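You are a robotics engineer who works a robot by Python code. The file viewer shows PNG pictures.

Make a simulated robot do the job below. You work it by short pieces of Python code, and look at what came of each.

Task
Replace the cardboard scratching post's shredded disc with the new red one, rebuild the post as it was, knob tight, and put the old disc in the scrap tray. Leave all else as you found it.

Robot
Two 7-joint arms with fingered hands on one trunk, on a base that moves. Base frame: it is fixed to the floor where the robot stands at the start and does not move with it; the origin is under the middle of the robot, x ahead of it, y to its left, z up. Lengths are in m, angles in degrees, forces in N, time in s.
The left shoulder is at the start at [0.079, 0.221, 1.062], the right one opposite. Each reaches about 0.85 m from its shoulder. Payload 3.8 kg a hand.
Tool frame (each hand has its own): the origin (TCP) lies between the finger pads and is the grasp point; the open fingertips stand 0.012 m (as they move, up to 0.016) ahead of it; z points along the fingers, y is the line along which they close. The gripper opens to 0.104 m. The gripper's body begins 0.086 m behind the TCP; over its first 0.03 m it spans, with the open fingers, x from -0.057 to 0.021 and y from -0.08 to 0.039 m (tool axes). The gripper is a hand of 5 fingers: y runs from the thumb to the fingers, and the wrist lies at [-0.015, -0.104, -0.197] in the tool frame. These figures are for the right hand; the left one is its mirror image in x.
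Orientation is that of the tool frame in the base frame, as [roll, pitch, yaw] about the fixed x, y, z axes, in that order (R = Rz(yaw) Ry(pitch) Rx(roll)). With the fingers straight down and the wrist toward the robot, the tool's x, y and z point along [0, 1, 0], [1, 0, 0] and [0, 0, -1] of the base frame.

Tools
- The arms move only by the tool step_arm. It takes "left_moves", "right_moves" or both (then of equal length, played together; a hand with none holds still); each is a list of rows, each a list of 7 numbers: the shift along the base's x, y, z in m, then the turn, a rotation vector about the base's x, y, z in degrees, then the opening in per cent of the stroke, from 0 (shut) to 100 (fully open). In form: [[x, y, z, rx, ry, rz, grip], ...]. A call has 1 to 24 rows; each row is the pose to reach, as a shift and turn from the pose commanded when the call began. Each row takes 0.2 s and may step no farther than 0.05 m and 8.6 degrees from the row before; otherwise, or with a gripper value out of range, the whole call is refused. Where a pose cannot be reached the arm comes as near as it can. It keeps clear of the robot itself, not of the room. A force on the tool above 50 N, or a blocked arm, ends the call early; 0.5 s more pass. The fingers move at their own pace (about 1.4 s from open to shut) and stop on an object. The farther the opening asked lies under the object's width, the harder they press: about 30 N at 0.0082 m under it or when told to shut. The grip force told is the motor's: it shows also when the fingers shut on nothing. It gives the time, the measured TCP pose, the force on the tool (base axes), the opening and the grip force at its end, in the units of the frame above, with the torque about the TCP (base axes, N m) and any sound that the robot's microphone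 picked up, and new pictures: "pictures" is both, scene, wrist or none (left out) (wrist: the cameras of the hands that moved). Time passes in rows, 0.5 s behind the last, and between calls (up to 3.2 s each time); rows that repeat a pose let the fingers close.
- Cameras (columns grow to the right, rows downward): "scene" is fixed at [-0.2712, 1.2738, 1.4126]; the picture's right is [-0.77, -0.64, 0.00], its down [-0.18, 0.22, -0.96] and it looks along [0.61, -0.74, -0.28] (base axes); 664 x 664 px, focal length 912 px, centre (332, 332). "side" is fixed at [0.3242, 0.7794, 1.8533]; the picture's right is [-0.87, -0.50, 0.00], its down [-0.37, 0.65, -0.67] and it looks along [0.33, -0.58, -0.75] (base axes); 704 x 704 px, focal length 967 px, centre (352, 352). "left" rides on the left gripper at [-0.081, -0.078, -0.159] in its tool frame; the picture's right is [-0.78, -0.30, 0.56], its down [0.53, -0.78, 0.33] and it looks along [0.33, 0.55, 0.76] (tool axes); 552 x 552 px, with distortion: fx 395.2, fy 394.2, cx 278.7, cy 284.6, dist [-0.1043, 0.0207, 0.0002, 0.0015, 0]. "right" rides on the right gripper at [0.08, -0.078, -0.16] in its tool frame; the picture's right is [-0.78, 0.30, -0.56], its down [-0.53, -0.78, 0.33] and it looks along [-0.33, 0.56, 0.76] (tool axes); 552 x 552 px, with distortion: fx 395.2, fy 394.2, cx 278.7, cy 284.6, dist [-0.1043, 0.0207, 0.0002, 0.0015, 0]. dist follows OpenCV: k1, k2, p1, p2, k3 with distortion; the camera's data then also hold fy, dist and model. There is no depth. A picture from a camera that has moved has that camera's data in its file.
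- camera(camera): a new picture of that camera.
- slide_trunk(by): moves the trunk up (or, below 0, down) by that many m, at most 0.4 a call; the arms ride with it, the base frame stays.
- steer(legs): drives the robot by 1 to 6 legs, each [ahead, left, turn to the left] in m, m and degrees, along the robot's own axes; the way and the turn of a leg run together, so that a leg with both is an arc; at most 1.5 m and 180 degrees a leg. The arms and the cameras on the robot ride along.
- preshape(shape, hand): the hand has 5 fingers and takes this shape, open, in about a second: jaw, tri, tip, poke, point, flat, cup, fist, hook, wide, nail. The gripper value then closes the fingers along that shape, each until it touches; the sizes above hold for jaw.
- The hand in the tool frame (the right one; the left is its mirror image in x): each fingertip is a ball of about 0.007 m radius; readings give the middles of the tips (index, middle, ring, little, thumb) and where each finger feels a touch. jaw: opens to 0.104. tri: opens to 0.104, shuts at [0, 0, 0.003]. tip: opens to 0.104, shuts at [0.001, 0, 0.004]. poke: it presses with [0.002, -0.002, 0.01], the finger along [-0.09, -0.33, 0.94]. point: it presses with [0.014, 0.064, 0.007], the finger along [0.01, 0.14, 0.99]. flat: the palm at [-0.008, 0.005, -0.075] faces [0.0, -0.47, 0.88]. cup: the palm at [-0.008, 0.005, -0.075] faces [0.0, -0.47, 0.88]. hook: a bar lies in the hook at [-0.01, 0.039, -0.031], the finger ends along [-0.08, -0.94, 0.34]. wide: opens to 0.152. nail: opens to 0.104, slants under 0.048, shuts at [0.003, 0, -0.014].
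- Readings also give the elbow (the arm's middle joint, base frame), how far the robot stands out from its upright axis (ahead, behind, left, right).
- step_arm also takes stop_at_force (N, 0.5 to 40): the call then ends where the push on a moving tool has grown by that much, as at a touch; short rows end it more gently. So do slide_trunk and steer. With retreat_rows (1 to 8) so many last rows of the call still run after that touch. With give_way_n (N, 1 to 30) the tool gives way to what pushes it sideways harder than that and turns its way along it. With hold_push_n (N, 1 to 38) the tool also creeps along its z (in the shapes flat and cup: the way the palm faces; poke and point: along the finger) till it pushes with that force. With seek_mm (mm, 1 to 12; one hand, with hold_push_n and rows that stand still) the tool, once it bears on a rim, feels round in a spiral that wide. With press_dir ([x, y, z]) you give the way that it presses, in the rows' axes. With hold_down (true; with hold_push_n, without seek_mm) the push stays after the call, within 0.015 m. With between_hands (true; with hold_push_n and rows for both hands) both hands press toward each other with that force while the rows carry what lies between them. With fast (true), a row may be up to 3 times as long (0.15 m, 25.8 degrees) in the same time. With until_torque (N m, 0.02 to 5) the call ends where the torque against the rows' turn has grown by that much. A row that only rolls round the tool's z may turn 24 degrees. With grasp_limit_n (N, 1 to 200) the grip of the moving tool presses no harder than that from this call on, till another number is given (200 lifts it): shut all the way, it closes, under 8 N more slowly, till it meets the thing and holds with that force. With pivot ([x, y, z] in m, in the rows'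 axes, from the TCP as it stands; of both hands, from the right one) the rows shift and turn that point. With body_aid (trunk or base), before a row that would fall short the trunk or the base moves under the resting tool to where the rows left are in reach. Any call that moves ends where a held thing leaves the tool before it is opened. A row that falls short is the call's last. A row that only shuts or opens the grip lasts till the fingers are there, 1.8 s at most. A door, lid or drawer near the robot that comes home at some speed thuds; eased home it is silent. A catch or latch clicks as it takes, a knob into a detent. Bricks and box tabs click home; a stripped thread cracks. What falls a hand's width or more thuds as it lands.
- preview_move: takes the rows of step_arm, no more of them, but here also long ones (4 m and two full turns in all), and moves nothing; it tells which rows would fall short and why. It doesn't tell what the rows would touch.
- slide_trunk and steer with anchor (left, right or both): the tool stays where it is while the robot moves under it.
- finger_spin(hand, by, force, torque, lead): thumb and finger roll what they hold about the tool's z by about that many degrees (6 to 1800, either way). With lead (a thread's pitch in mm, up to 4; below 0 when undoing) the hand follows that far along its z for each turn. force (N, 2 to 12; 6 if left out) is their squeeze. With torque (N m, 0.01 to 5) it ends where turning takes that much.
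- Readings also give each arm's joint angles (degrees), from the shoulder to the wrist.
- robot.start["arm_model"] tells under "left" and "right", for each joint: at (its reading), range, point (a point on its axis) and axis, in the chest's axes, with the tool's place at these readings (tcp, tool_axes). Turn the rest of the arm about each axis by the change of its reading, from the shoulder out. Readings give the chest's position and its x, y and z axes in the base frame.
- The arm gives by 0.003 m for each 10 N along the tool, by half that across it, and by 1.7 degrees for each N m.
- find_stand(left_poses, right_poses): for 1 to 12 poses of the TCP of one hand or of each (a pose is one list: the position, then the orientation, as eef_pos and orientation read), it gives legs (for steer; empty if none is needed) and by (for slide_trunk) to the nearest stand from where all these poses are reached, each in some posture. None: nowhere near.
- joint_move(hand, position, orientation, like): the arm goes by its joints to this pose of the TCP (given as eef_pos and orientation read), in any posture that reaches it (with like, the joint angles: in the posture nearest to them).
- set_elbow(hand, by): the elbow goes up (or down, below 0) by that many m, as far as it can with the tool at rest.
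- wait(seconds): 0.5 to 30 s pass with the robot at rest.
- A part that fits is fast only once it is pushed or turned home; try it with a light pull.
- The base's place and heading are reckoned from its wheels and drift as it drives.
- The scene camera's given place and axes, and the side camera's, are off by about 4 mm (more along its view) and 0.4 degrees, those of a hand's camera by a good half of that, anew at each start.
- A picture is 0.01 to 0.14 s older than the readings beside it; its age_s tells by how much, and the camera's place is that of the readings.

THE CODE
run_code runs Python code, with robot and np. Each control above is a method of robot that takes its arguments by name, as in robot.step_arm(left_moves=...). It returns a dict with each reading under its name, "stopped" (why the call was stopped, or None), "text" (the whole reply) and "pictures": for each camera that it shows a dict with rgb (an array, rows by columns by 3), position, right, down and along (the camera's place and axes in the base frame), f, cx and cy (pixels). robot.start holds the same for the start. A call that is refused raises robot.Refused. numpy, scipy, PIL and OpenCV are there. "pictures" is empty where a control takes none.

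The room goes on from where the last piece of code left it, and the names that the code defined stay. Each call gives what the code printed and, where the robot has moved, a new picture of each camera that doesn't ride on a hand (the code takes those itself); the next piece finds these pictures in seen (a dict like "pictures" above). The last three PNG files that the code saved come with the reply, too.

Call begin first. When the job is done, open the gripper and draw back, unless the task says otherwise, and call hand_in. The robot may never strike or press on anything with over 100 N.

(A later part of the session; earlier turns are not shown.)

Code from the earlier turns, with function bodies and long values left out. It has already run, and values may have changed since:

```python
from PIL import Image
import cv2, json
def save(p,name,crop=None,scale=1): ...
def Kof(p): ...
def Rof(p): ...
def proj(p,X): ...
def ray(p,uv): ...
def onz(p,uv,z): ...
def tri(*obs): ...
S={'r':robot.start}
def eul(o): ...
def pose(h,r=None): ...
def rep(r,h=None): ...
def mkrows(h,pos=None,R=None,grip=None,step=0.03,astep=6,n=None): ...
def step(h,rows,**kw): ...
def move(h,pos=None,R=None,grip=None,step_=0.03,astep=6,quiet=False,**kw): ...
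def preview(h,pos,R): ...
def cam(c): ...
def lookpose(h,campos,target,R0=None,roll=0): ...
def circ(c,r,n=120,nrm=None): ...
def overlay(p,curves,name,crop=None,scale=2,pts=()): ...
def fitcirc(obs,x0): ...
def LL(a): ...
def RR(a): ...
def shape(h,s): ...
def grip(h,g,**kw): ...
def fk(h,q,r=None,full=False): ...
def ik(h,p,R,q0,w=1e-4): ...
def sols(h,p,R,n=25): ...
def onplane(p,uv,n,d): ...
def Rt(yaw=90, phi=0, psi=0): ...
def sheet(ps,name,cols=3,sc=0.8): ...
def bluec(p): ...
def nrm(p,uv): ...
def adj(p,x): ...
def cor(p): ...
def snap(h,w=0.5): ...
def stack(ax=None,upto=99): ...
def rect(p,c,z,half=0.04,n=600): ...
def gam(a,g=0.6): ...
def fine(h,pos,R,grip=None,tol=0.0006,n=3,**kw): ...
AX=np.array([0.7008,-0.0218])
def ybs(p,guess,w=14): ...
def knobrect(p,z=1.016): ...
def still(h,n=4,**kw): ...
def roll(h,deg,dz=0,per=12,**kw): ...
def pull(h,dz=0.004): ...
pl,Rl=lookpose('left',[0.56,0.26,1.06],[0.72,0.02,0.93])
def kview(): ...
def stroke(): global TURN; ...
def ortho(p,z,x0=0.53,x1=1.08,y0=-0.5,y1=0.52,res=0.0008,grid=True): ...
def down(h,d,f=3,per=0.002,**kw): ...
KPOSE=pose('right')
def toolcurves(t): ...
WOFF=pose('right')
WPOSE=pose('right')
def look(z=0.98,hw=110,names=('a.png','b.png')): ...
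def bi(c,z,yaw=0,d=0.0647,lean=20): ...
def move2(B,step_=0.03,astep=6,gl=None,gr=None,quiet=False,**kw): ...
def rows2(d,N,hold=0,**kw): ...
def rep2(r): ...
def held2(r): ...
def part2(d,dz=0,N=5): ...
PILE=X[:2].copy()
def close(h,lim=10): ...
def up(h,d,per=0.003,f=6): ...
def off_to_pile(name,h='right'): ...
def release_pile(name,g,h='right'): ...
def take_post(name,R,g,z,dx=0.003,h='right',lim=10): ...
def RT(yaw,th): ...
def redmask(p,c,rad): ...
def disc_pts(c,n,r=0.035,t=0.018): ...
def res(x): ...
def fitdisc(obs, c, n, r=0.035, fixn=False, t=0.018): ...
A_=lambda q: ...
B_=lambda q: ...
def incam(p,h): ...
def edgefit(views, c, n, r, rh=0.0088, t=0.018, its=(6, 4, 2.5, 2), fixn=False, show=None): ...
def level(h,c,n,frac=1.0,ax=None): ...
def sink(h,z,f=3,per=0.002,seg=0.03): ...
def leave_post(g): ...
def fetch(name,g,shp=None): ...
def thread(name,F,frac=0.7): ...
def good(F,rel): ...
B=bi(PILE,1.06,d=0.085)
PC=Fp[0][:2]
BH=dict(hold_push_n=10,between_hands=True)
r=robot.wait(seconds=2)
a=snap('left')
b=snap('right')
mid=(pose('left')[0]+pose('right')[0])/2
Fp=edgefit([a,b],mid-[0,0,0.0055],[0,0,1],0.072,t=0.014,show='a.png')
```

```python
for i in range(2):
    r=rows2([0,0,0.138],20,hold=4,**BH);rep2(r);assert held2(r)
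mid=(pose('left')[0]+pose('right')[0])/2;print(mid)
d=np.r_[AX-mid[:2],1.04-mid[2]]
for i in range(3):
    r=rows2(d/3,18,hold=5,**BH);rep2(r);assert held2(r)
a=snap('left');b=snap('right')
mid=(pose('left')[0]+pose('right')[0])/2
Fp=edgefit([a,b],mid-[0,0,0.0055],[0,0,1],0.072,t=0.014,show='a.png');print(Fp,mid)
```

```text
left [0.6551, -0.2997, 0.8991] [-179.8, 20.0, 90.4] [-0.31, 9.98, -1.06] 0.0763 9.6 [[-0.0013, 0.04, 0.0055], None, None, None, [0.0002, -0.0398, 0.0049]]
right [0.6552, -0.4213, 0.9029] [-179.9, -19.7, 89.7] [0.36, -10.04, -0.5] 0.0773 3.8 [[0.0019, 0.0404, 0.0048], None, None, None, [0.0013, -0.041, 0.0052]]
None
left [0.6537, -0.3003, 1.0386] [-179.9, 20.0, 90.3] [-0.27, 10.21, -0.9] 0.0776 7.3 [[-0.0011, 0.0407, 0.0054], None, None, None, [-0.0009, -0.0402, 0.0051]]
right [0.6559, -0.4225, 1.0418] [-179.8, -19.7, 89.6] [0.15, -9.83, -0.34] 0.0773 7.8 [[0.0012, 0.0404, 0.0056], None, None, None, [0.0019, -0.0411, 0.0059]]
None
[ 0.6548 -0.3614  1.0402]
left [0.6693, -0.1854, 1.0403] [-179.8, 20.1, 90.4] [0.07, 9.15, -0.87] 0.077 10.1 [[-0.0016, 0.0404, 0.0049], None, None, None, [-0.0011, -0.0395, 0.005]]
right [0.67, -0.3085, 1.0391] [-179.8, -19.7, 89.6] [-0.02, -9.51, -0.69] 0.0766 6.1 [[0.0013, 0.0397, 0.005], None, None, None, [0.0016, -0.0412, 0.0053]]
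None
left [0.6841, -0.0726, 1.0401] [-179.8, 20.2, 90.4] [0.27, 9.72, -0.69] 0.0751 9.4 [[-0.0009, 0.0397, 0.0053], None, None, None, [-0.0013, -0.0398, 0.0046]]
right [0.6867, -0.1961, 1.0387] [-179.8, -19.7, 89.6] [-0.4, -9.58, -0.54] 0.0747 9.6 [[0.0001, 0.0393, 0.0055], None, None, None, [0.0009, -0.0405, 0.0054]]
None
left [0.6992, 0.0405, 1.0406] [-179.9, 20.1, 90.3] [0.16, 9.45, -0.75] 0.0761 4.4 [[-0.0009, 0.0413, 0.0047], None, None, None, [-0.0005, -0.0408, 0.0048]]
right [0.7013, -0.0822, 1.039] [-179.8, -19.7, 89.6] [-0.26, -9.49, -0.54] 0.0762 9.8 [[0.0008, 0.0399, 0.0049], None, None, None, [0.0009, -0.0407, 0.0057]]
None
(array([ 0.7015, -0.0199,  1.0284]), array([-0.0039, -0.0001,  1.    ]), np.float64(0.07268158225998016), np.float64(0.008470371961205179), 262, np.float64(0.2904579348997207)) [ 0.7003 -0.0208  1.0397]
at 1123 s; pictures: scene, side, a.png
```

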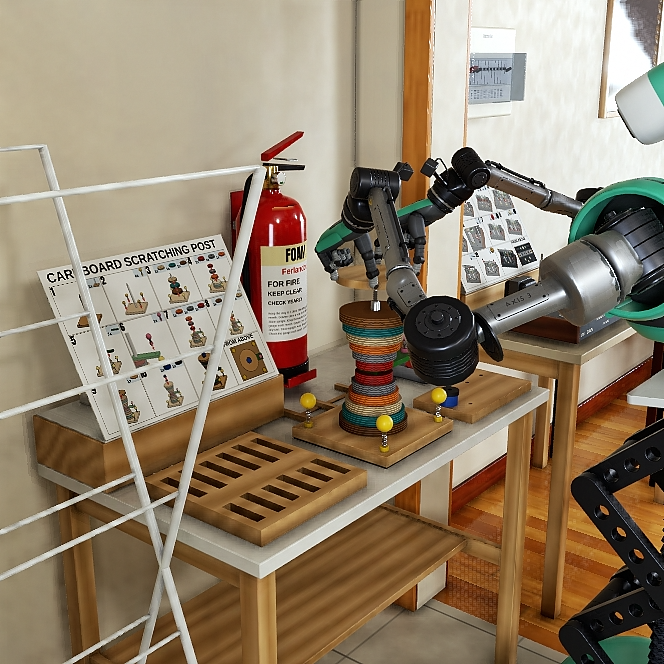

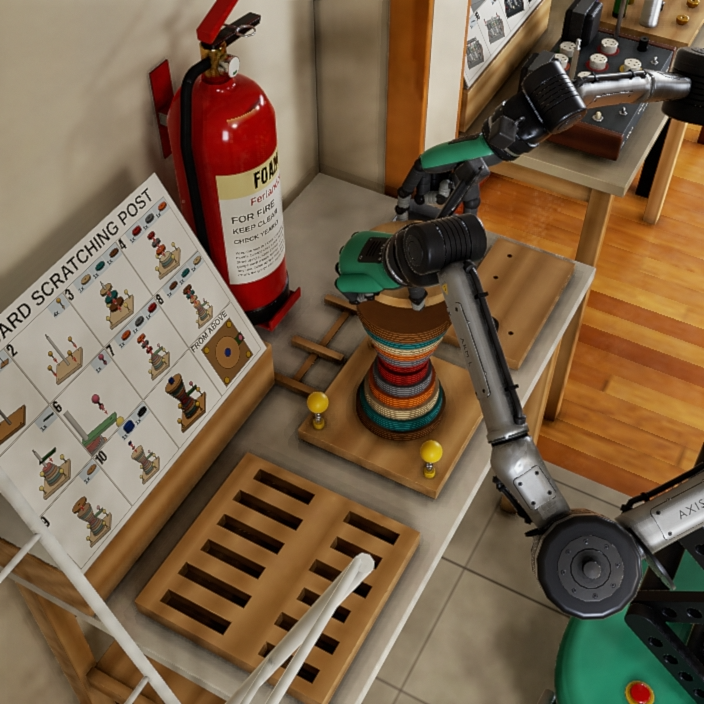

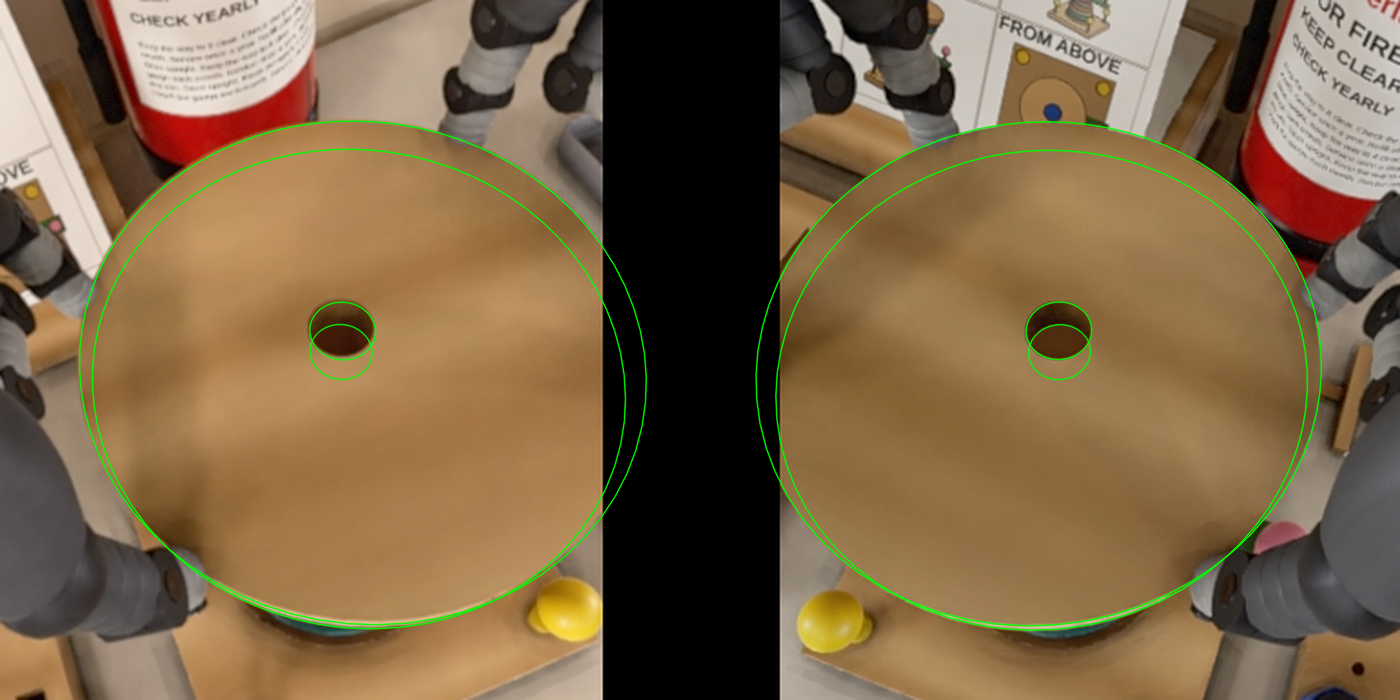

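```python
r=rows2([0,-0.0012,-0.032],16,stop_at_force=3.5);rep2(r)
a=snap('left',0);b=snap('right',0)
def holecrop(p,z=1.004,hw=35):
    uv=proj(p,[*AX,z])[0].astype(int);print(uv-hw)
    return cv2.resize(gam(p['rgb'],0.7)[uv[1]-hw:uv[1]+hw,uv[0]-hw:uv[0]+hw],None,fx=10,fy=10,interpolation=cv2.INTER_CUBIC)
Image.fromarray(np.hstack([holecrop(a),holecrop(b)])).save('a.png')
```

```text
left [0.7003, 0.0385, 1.0083] [-179.8, 20.1, 90.4] [-0.5, 9.5, -1.0] 0.0762 8.7 [[-0.0001, 0.0412, 0.0041], None, None, None, [0.0006, -0.0392, 0.005]]
right [0.7016, -0.0829, 1.0072] [-179.7, -19.7, 89.6] [-0.1, -10.1, -0.1] 0.0765 6.8 [[0.0006, 0.0404, 0.0048], None, None, None, [0.0014, -0.0414, 0.0044]]
None
[372 279]
[118 277]
at 1127 s; pictures: scene, side, a.png
```

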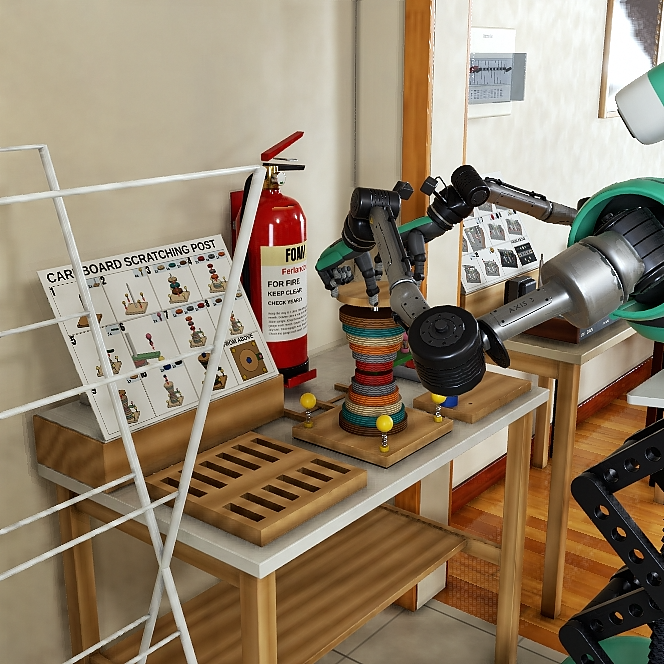

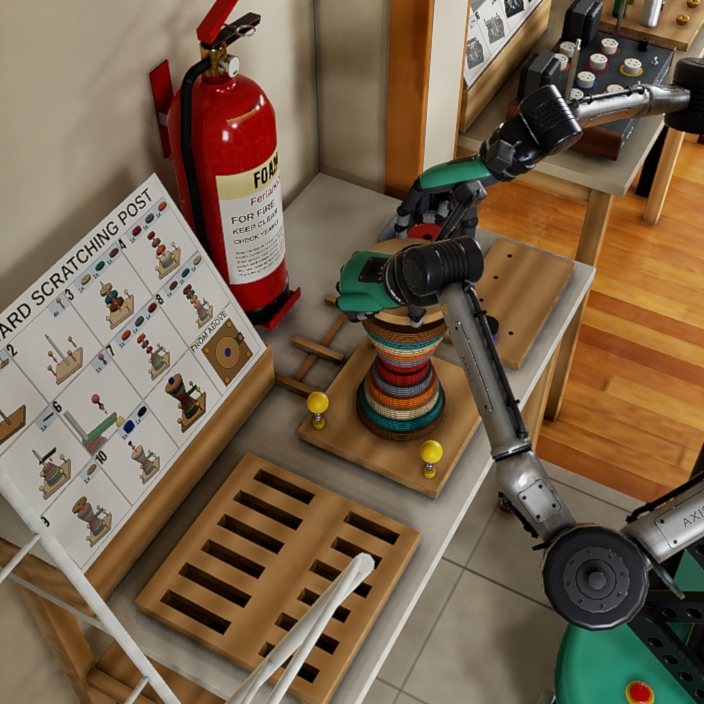

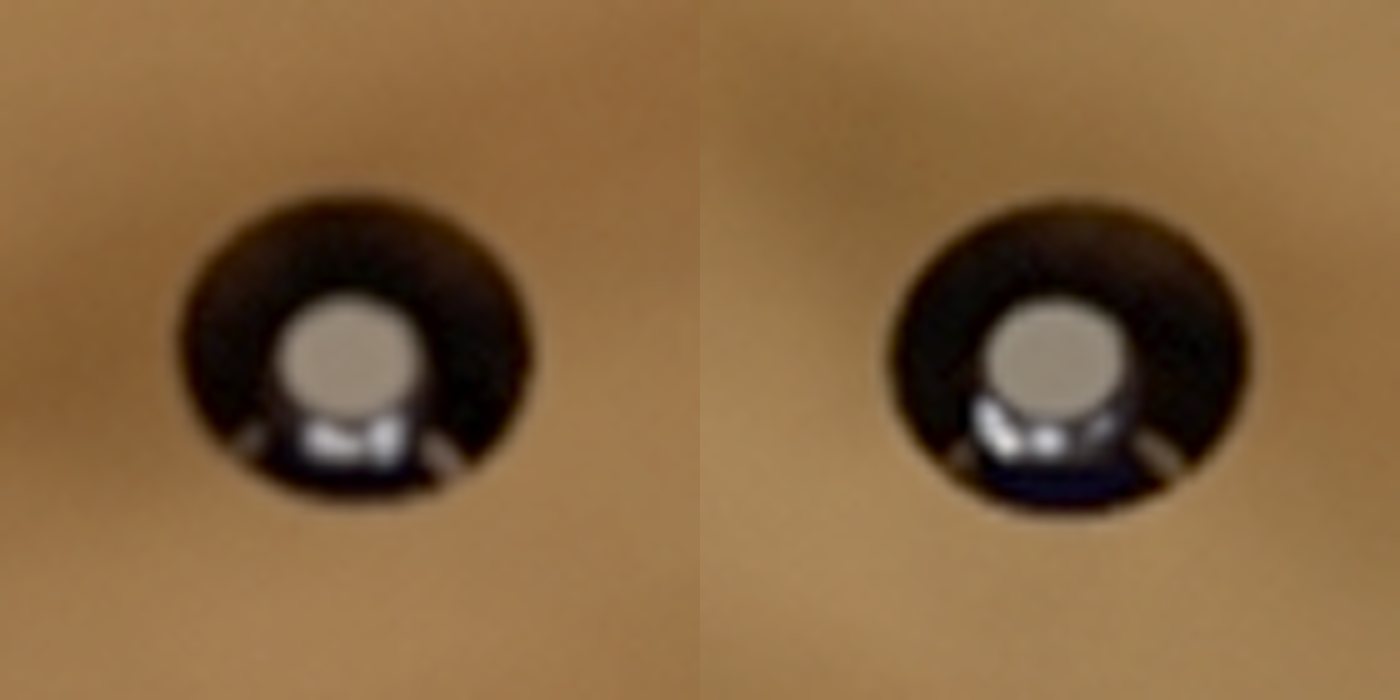

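```python
r=rows2([0,0.0004,-0.028],20,stop_at_force=3.5);rep2(r)
a=snap('left',0);b=snap('right',0)
Image.fromarray(np.hstack([holecrop(a,0.99),holecrop(b,0.99)])).save('a.png')
save(cam('scene'),'b.png',(300,250,460,410),5)
```

```text
left [0.7013, 0.042, 0.9827] [179.9, 20.0, 90.4] [0.3, 6.8, 1.0] 0.078 5.2 [[-0.0022, 0.0394, 0.0063], None, None, None, [-0.0015, -0.0406, 0.0044]]
right [0.7009, -0.0847, 0.9839] [-179.9, -19.7, 89.6] [-1.0, -6.8, 0.0] 0.0723 8.4 [[0.0027, 0.0383, 0.0059], None, None, None, [0.0018, -0.04, 0.0036]]
stopped in row 20 (left hand): the force on the tool changed by as much as was asked; the commanded pose now lies on the row's line, as far along as the tool got
[377 268]
[115 271]
at 1131 s; pictures: scene, side, a.png, b.png
```

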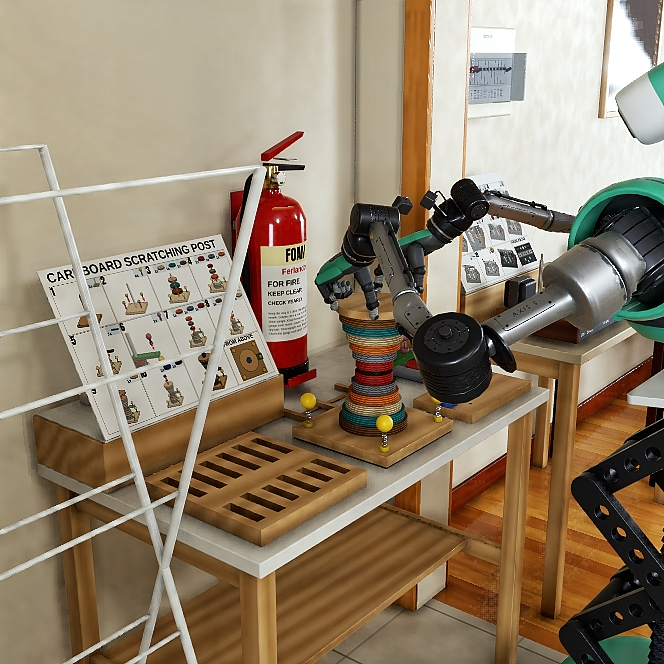

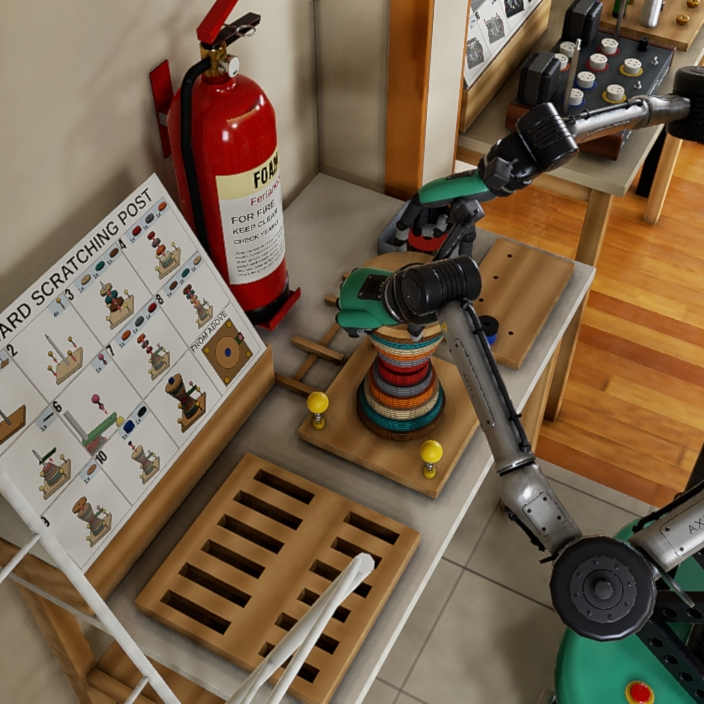

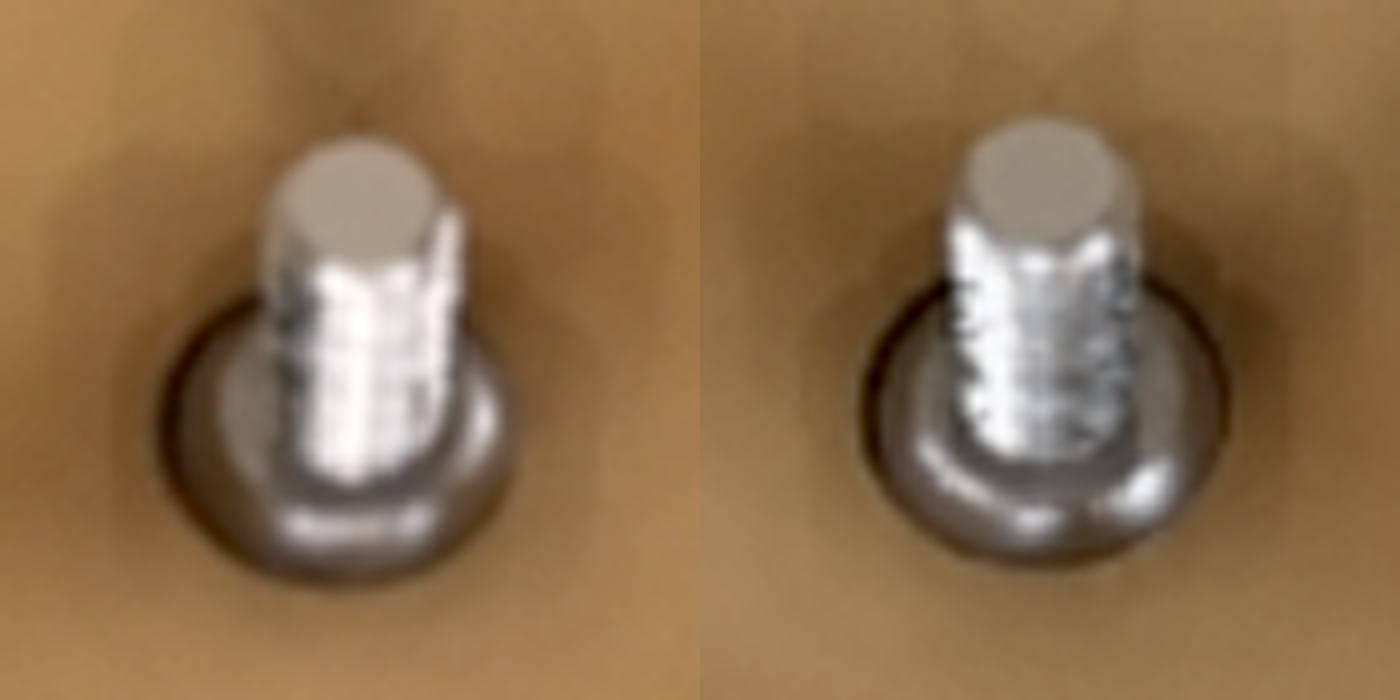

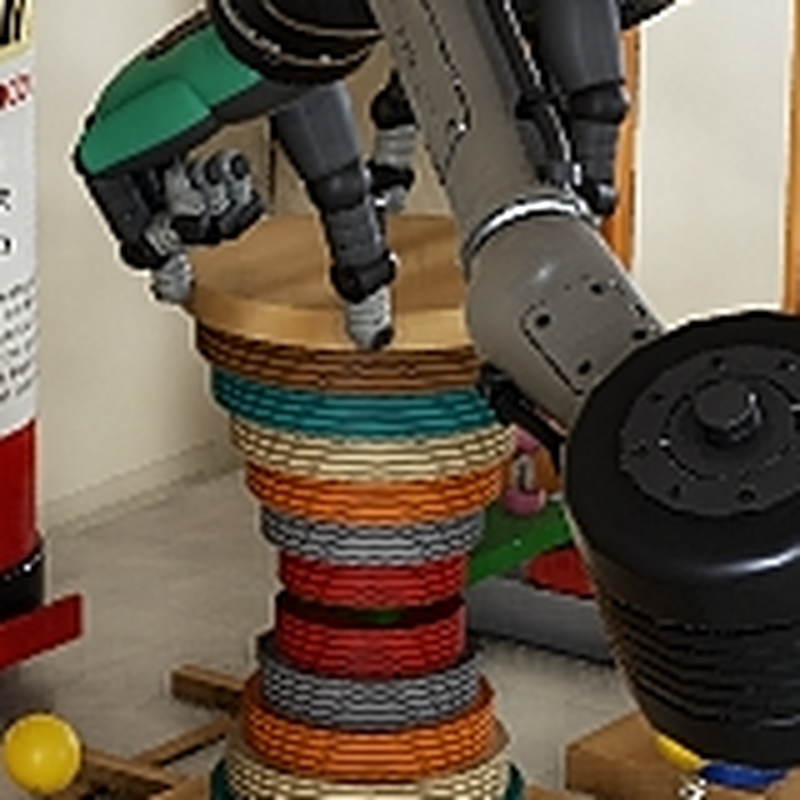

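```python
r=part2(0.014,0.0,6);r=part2(0.02,0.06,6)
move('left',[0.63,0.18,1.03],Rt(60,20),quiet=True)
LW2=(np.array([0.647,0.128,0.95]),Rl)
move('left',*LW2)
move('right',[0.655,-0.21,1.04],Rt(90),quiet=True)
shape('right','tri');grip('right',52)
move('right',[*WPOSE[0][:2],0.82],Rt(90),quiet=True);fine('right',np.r_[WPOSE[0][:2],0.80],Rt(90))
b=snap('right')
Fw=edgefit([b],np.r_[WPOSE[0][:2],0.769],[0,0,1],0.018,rh=0.0043,t=0.008,fixn=True,show='a.png');print(Fw,WPOSE[0])
a=snap('left');uv=proj(a,[*AX,0.99])[0].astype(int)
save(gam(a['rgb'],0.7),'b.png',(uv[0]-110,uv[1]-60,uv[0]+110,uv[1]+160),4)
```

```text
left t 1138.3 pos [0.6468, 0.1293, 0.9491] ori [143.2, 33.3, 25.3] F [-0.7, 0.2, 0.3] T [-0.03, 0.0, 0.01] w 0.0765 ff 0.1 q [29.4, 45.0, -0.8, 76.5, 117.7, -85.9, -42.5] elb [0.297, 0.2677, 0.9744]
(array([ 0.6469, -0.2047,  0.7752]), array([-0.,  0.,  1.]), np.float64(0.018008394371975406), np.float64(0.004163564502541394), 167, np.float64(0.24506130511003127)) [ 0.6523 -0.2092  0.7747]
at 1147 s; pictures: scene, side, a.png, b.png
```

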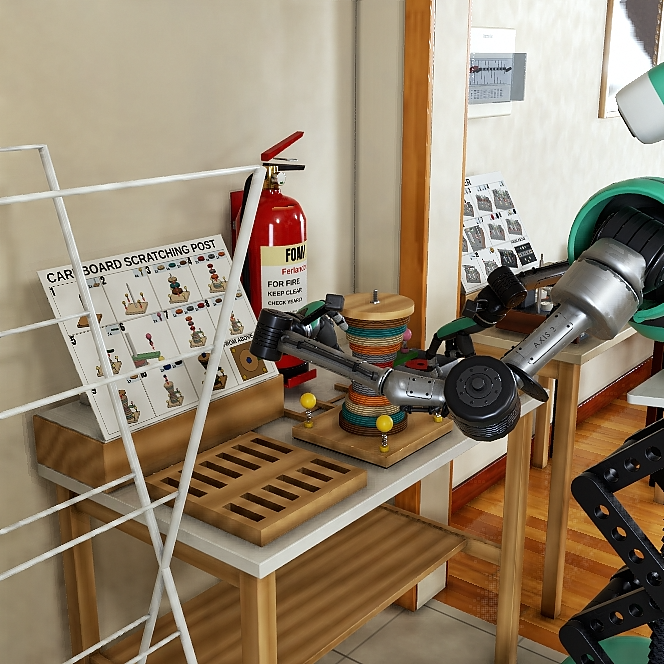

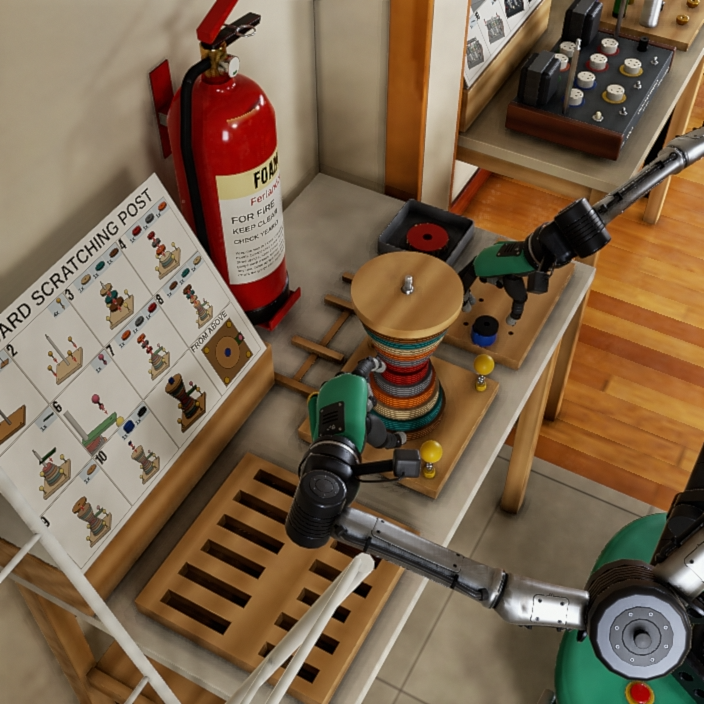

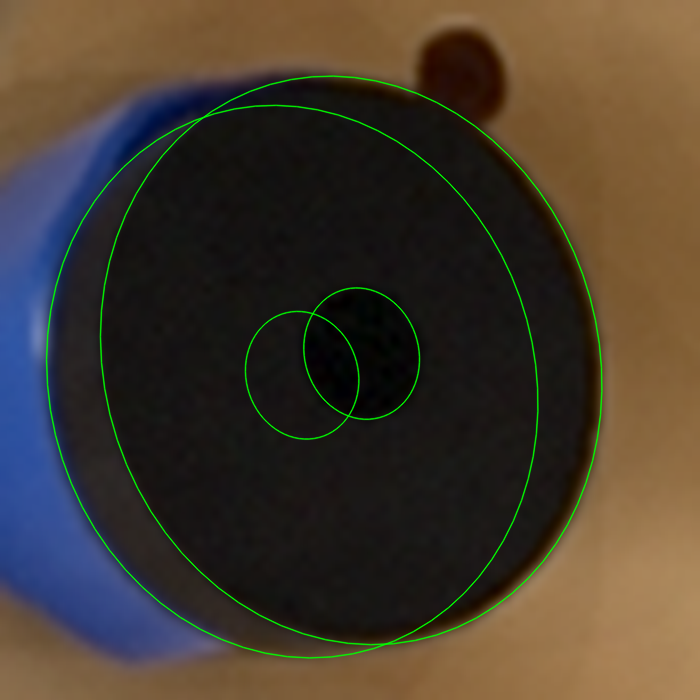

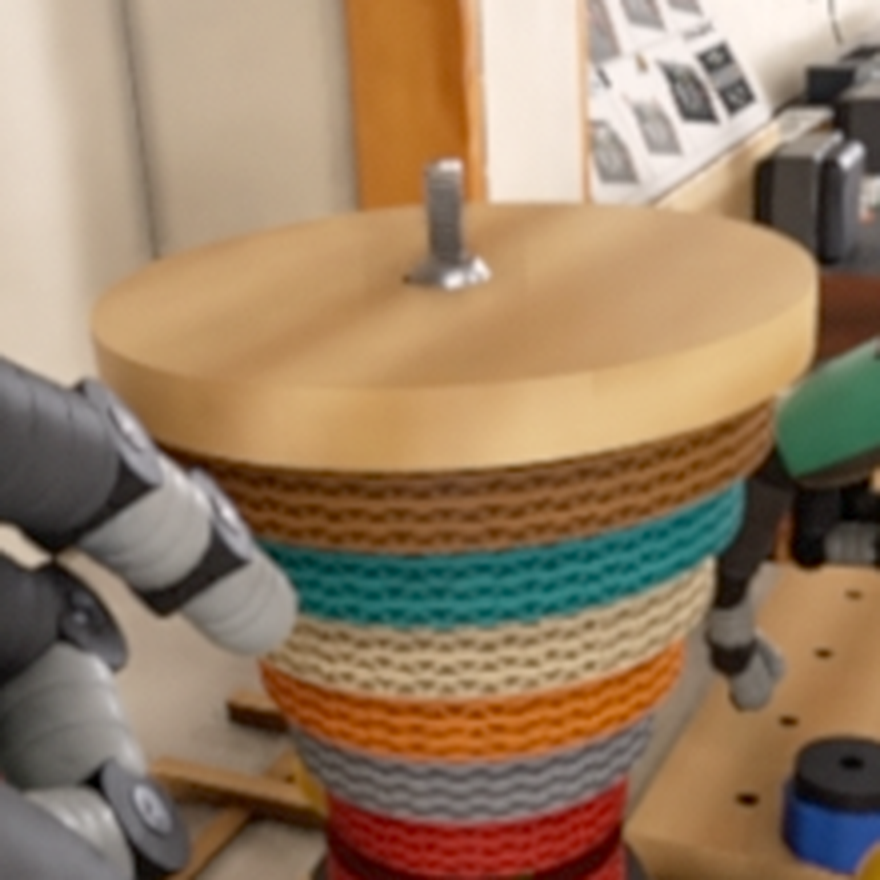

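```python
print(pose('right'), WPOSE, KPOSE, WOFF)
```

```text
(array([ 0.6498, -0.2086,  0.8008]), Rotation.from_matrix(array([[-0.007 ,  1.    ,  0.0035],
                            [ 1.    ,  0.007 ,  0.0035],
                            [ 0.0035,  0.0035, -1.    ]]))) (array([ 0.6523, -0.2092,  0.7747]), Rotation.from_matrix(array([[-0.0017,  1.    , -0.0018],
                            [ 1.    ,  0.0018,  0.0035],
                            [ 0.0035, -0.0017, -1.    ]]))) (array([ 0.6538, -0.2093,  0.7574]), Rotation.from_matrix(array([[-0.0017,  0.9999,  0.0105],
                            [ 1.    ,  0.0018, -0.0017],
                            [-0.0017,  0.0105, -0.9999]]))) (array([ 0.7006, -0.0213,  0.9957]), Rotation.from_matrix(array([[-0.1754,  0.9845, -0.0075],
                            [ 0.9845,  0.1754,  0.0022],
                            [ 0.0035, -0.007 , -1.    ]])))
at 1147 s; pictures: none, as the robot has not moved
```

```python
p=snap('right')
def circ(p,c,r,n=60):
    t=np.linspace(0,2*np.pi,n);return proj(p,np.stack([c[0]+r*np.cos(t),c[1]+r*np.sin(t),np.full(n,c[2])],1))
def drawc(p,cs,center,hw=80,sc=5,g=0.6):
    uv=proj(p,center)[0].astype(int); im=gam(p['rgb'],g)
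    im=cv2.copyMakeBorder(im,200,200,200,200,cv2.BORDER_CONSTANT)
    im=cv2.resize(im[uv[1]-hw+200:uv[1]+hw+200,uv[0]-hw+200:uv[0]+hw+200],None,fx=sc,fy=sc,interpolation=cv2.INTER_CUBIC).copy()
    for c,r in cs:
        for q in circ(p,c,r):
            q=(q-(uv-hw)+0.5)*sc-0.5; cv2.circle(im,(int(round(q[0])),int(round(q[1]))),1,(255,255,0),-1)
    print('origin',uv-hw,'scale',sc)
    return im
c=(0.6523,-0.2092,0.773)
save(drawc(p,[(c,0.018),(c,0.00425)],c),'a.png')
save(gam(p['rgb'],0.7),'b.png',None,1.5)
print(S['r']['text'])
```

```text
origin [169 285] scale 5
t: 1147.8
left_eef_pos: [0.647, 0.1292, 0.9488]
left_orientation: [143.2, 33.3, 25.4]
left_wrist_force: [0.0, 0.0, -0.4]
left_mean force: [0.14, 0.01, 0.02]
left_torque: [0.02, -0.03, 0.01]
left_grip_width: 0.0765
left_finger_force: 0.0
left_shape: tip
left_fingertips: [[0.0003, 0.0431, 0.0041], [0.0088, -0.0045, -0.0484], [0.0253, -0.0065, -0.0548], [0.0365, -0.0082, -0.0624], [0.0001, -0.0449, 0.0022]]
left_joint angles: [29.4, 44.8, -0.9, 76.3, 117.6, -85.9, -42.7]
left_elbow: [0.2983, 0.2683, 0.9778]
right_eef_pos: [0.6498, -0.2086, 0.8009]
right_orientation: [179.8, -0.2, 90.4]
right_wrist_force: [1.0, 0.3, -0.5]
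right_mean force: [0.18, 0.13, 0.18]
right_torque: [0.03, 0.04, -0.03]
right_grip_width: 0.054
right_finger_force: 0.0
right_shape: tri
right_fingertips: [[0.0093, 0.0343, 0.0042], [-0.0092, 0.0343, 0.0043], [-0.0249, -0.0068, -0.055], [-0.0354, -0.0085, -0.0609], [0.0003, -0.0348, 0.0031]]
right_joint angles: [67.5, 35.8, -84.2, 107.7, 27.2, -75.2, 77.5]
right_elbow: [0.417, -0.5263, 1.0322]
trunk travel left (down, up): [-0.235, 0.221]
robot x, y, heading: [0.1482, -0.1594, 0.1]
stands out: [0.572, 0.374, 0.551, 0.431]
chest position: [0.1554, -0.159, 1.1627]
chest axes: [[0.9917, -0.0003, -0.1287], [0.0003, 1.0, -0.0001], [0.1287, 0.0, 0.9917]]
at 1148 s; pictures: scene, side, a.png, b.png
```

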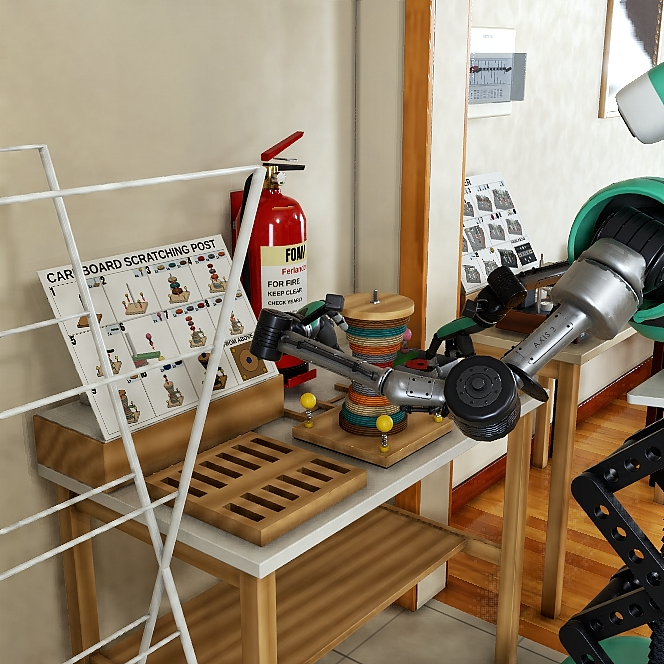

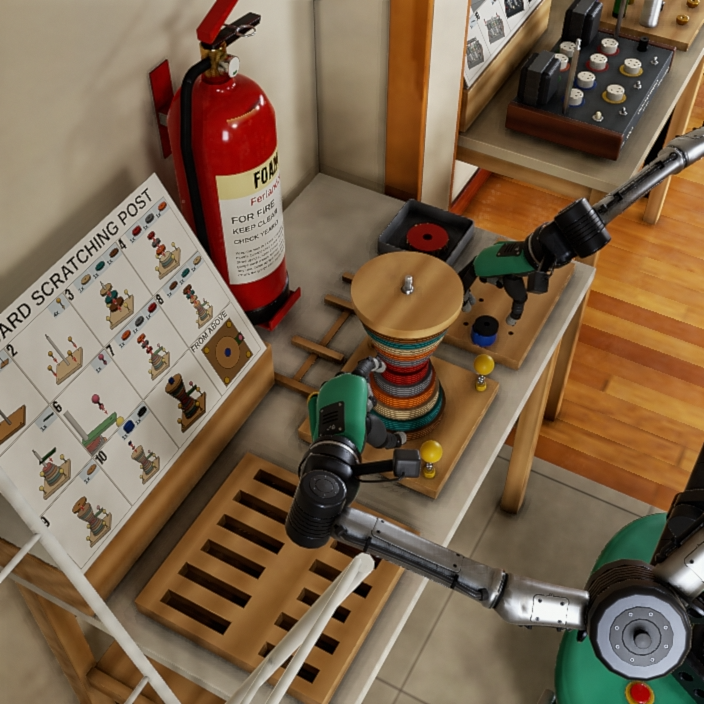

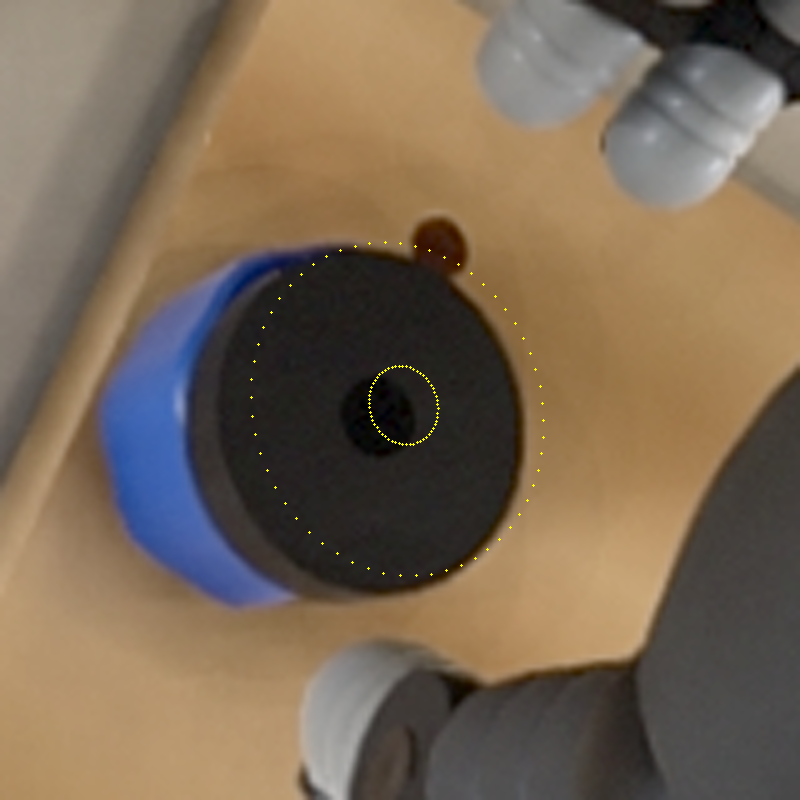

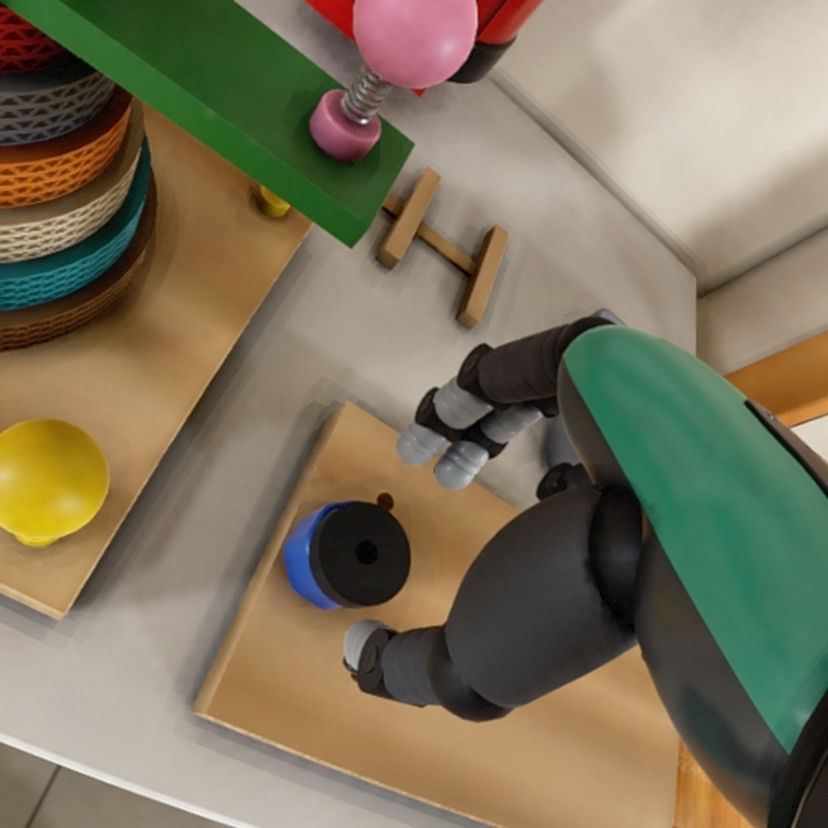

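```python
p1=p; uv1=np.array([169+378.5/5-0.5,285+416.5/5-0.5])
for z in (0.770,0.772,0.774,0.776): print(onz(p1,uv1,z))
P0=pose('right')[0]
print(preview('right',np.array([0.650,-0.209,0.80]),Rt(55)))
```

```text
[ 0.651  -0.2082  0.77  ]
[ 0.6501 -0.2073  0.772 ]
[ 0.6493 -0.2065  0.774 ]
[ 0.6484 -0.2057  0.776 ]
every row is in reach
right fingertips at the last pose, as now bent (base frame): [[0.682, -0.222, 0.795], [0.672, -0.237, 0.795], [0.629, -0.226, 0.854], [0.622, -0.235, 0.86], [0.621, -0.19, 0.796]]
{'stopped': None, 'text': 'every row is in reach\nright fingertips at the last pose, as now bent (base frame): [[0.682, -0.222, 0.795], [0.672, -0.237, 0.795], [0.629, -0.226, 0.854], [0.622, -0.235, 0.86], [0.621, -0.19, 0.796]]', 'every row is in reach': '', 'right fingertips at the last pose, as now bent (base frame)': [[0.682, -0.222, 0.795], [0.672, -0.237, 0.795], [0.629, -0.226, 0.854], [0.622, -0.235, 0.86], [0.621, -0.19, 0.796]], 'pictures': {}}
at 1148 s; pictures: scene, side
```

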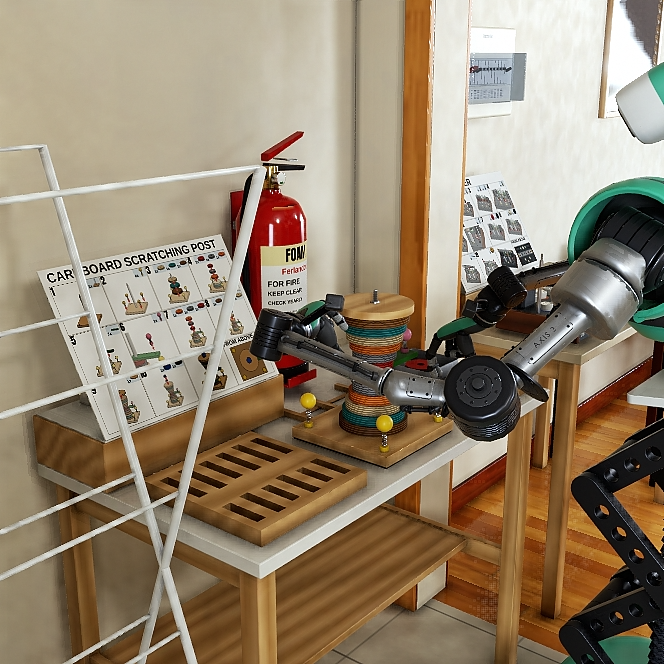

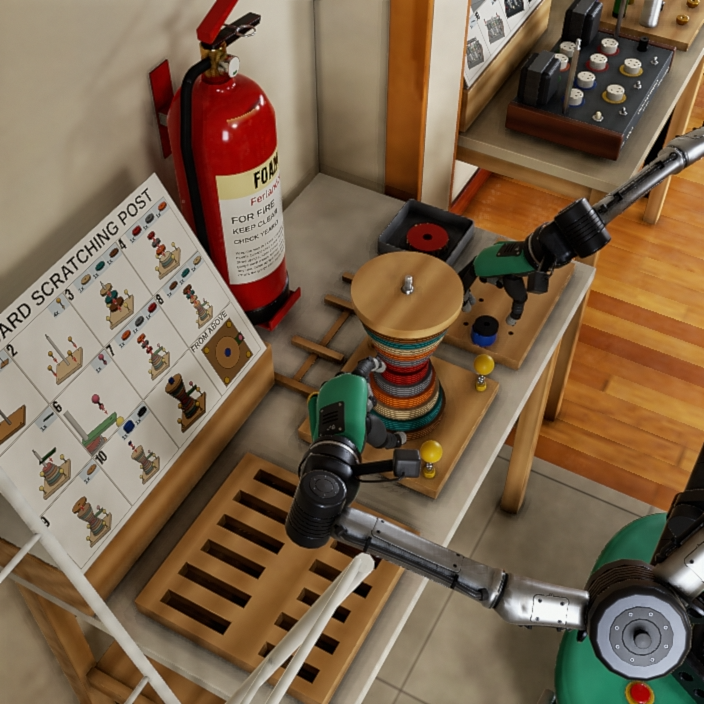

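```python
move('right',np.array([0.650,-0.209,0.82]),Rt(90),quiet=True)
move('right',np.array([0.675,-0.27,0.82]),Rt(100))
p2=snap('right')
c=(0.6501,-0.2073,0.772)
save(drawc(p2,[(c,0.018),(c,0.00425)],c),'a.png')
F=edgefit([p1,p2],np.array([0.6501,-0.2073,0.768]),[0,0,1],0.018,0.00425,0.008,fixn=True,show='b.png');print(F)
```

```text
right t 1149.5 pos [0.6753, -0.2715, 0.8198] ori [-180.0, 0.0, 100.1] F [0.7, 0.5, 0.1] T [-0.01, 0.02, 0.0] w 0.0542 ff 0.0 q [70.6, 47.2, -82.2, 108.5, 37.3, -62.8, 60.4] elb [0.3906, -0.5727, 1.0601]
origin [ 30 256] scale 5
(array([ 0.6526, -0.2104,  0.7615]), array([ 0., -0.,  1.]), np.float64(0.01937284751374881), np.float64(0.004506501308865136), 338, np.float64(0.2483070599715358))
at 1150 s; pictures: scene, side, a.png, b.png
```

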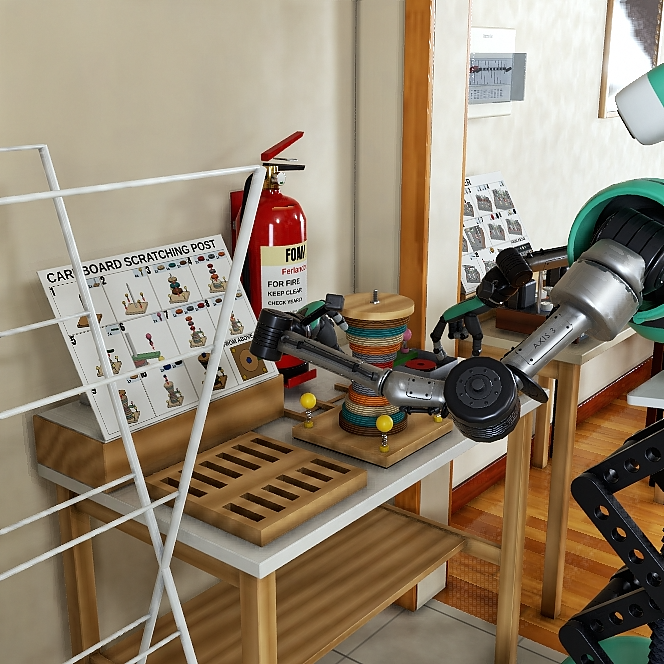

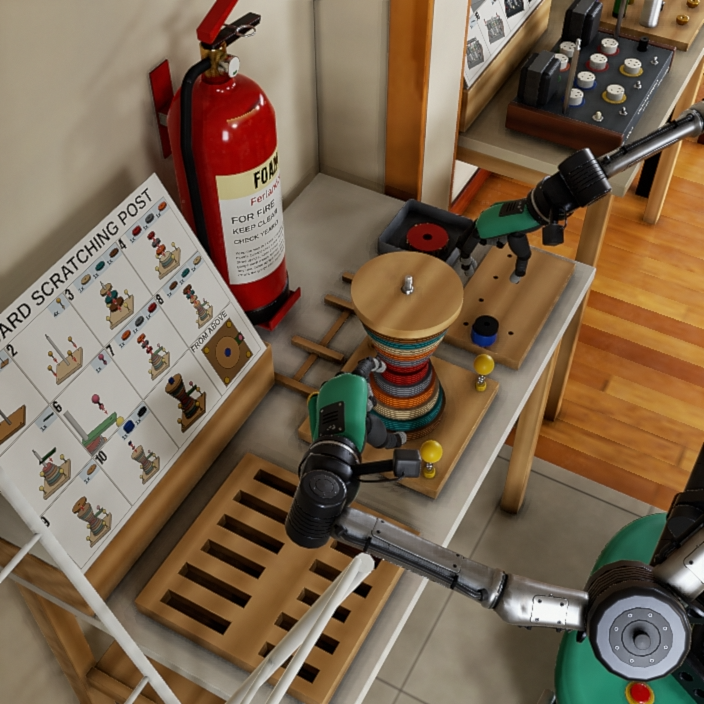

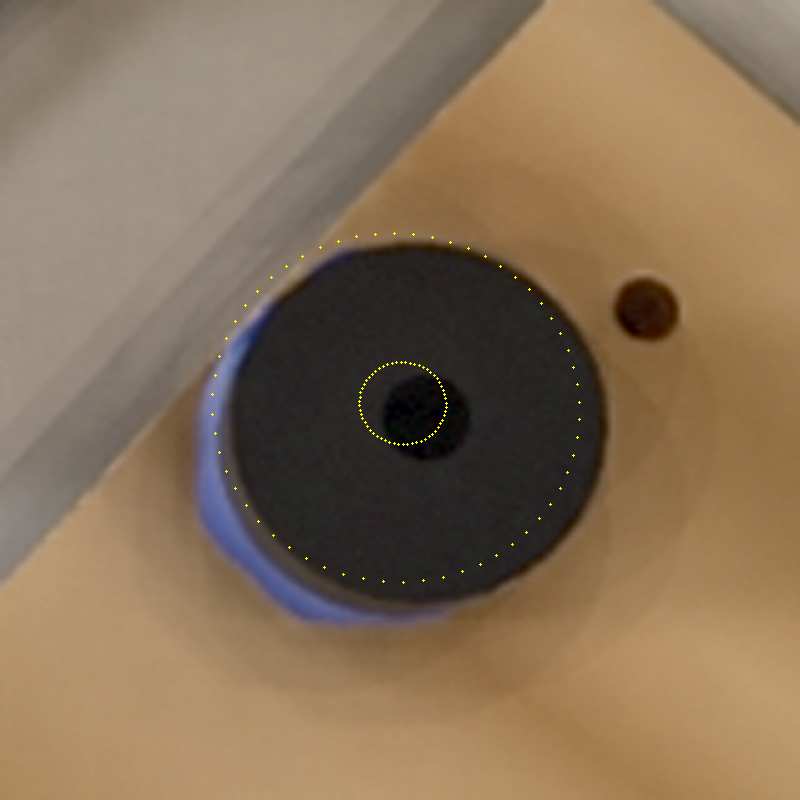

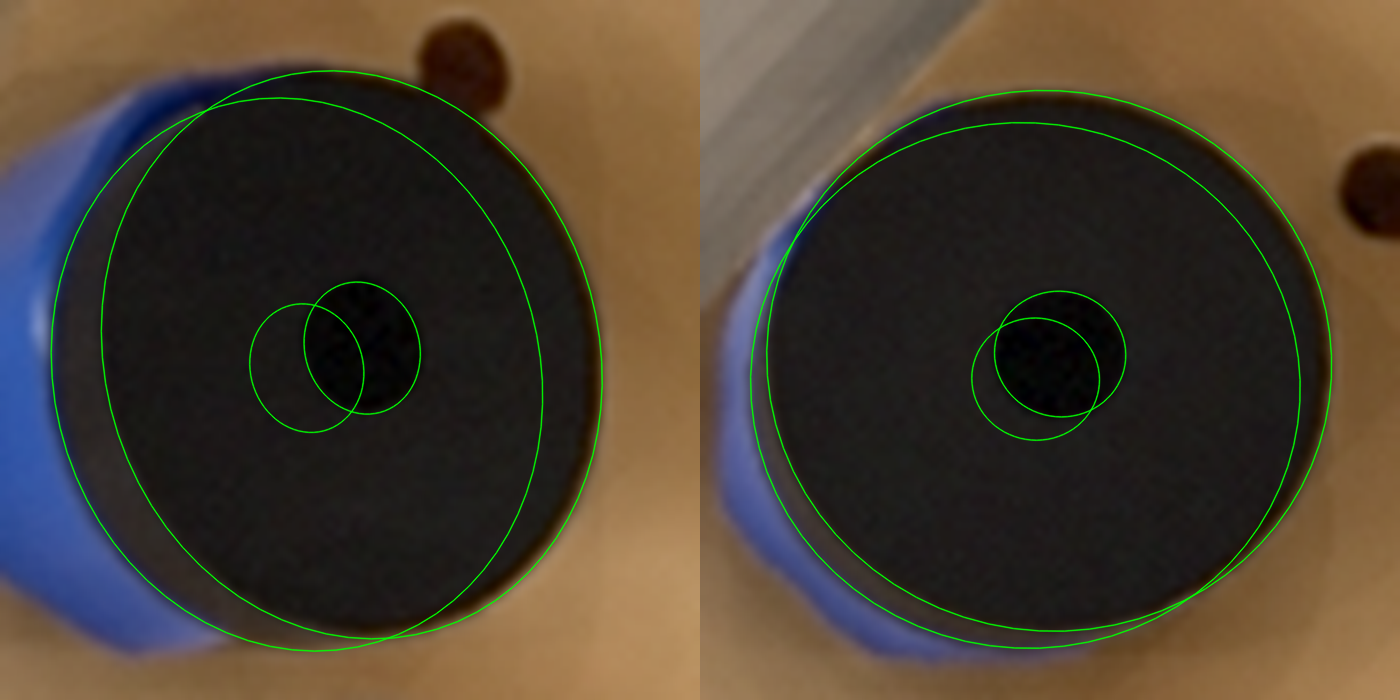

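```python
uv2=proj(p2,F[0]+[0,0,0.004])[0]
print(onz(p2,uv2,0.773))
move('right',np.array([0.6515,-0.2090,0.82]),Rt(90),quiet=True)
move('right',np.array([0.6515,-0.2090,0.79]),Rt(90),quiet=True)
fine('right',np.array([0.6515,-0.2090,0.79]),Rt(90))
down('right',pose('right')[0][2]-0.7752,f=3)
fine('right',np.array([0.6515,-0.2090,0.7750]),Rt(90))
p=snap('right');print(pose('right')[0])
c=(0.6515,-0.2090,0.773)
save(drawc(p,[(c,0.0185),(c,0.00425)],c),'a.png')
```

```text
[ 0.6502 -0.2103  0.773 ]
right t 1155.5 pos [0.6514, -0.2082, 0.7747] ori [-179.9, 0.2, 90.0] F [-0.6, 0.2, 0.6] T [0.0, 0.0, 0.02] w 0.0542 ff 0.1 q [66.0, 34.3, -85.9, 104.4, 25.1, -73.3, 78.4] elb [0.4169, -0.5212, 1.0246]
[ 0.6515 -0.2107  0.7733]
origin [189 278] scale 5
at 1158 s; pictures: scene, side, a.png
```

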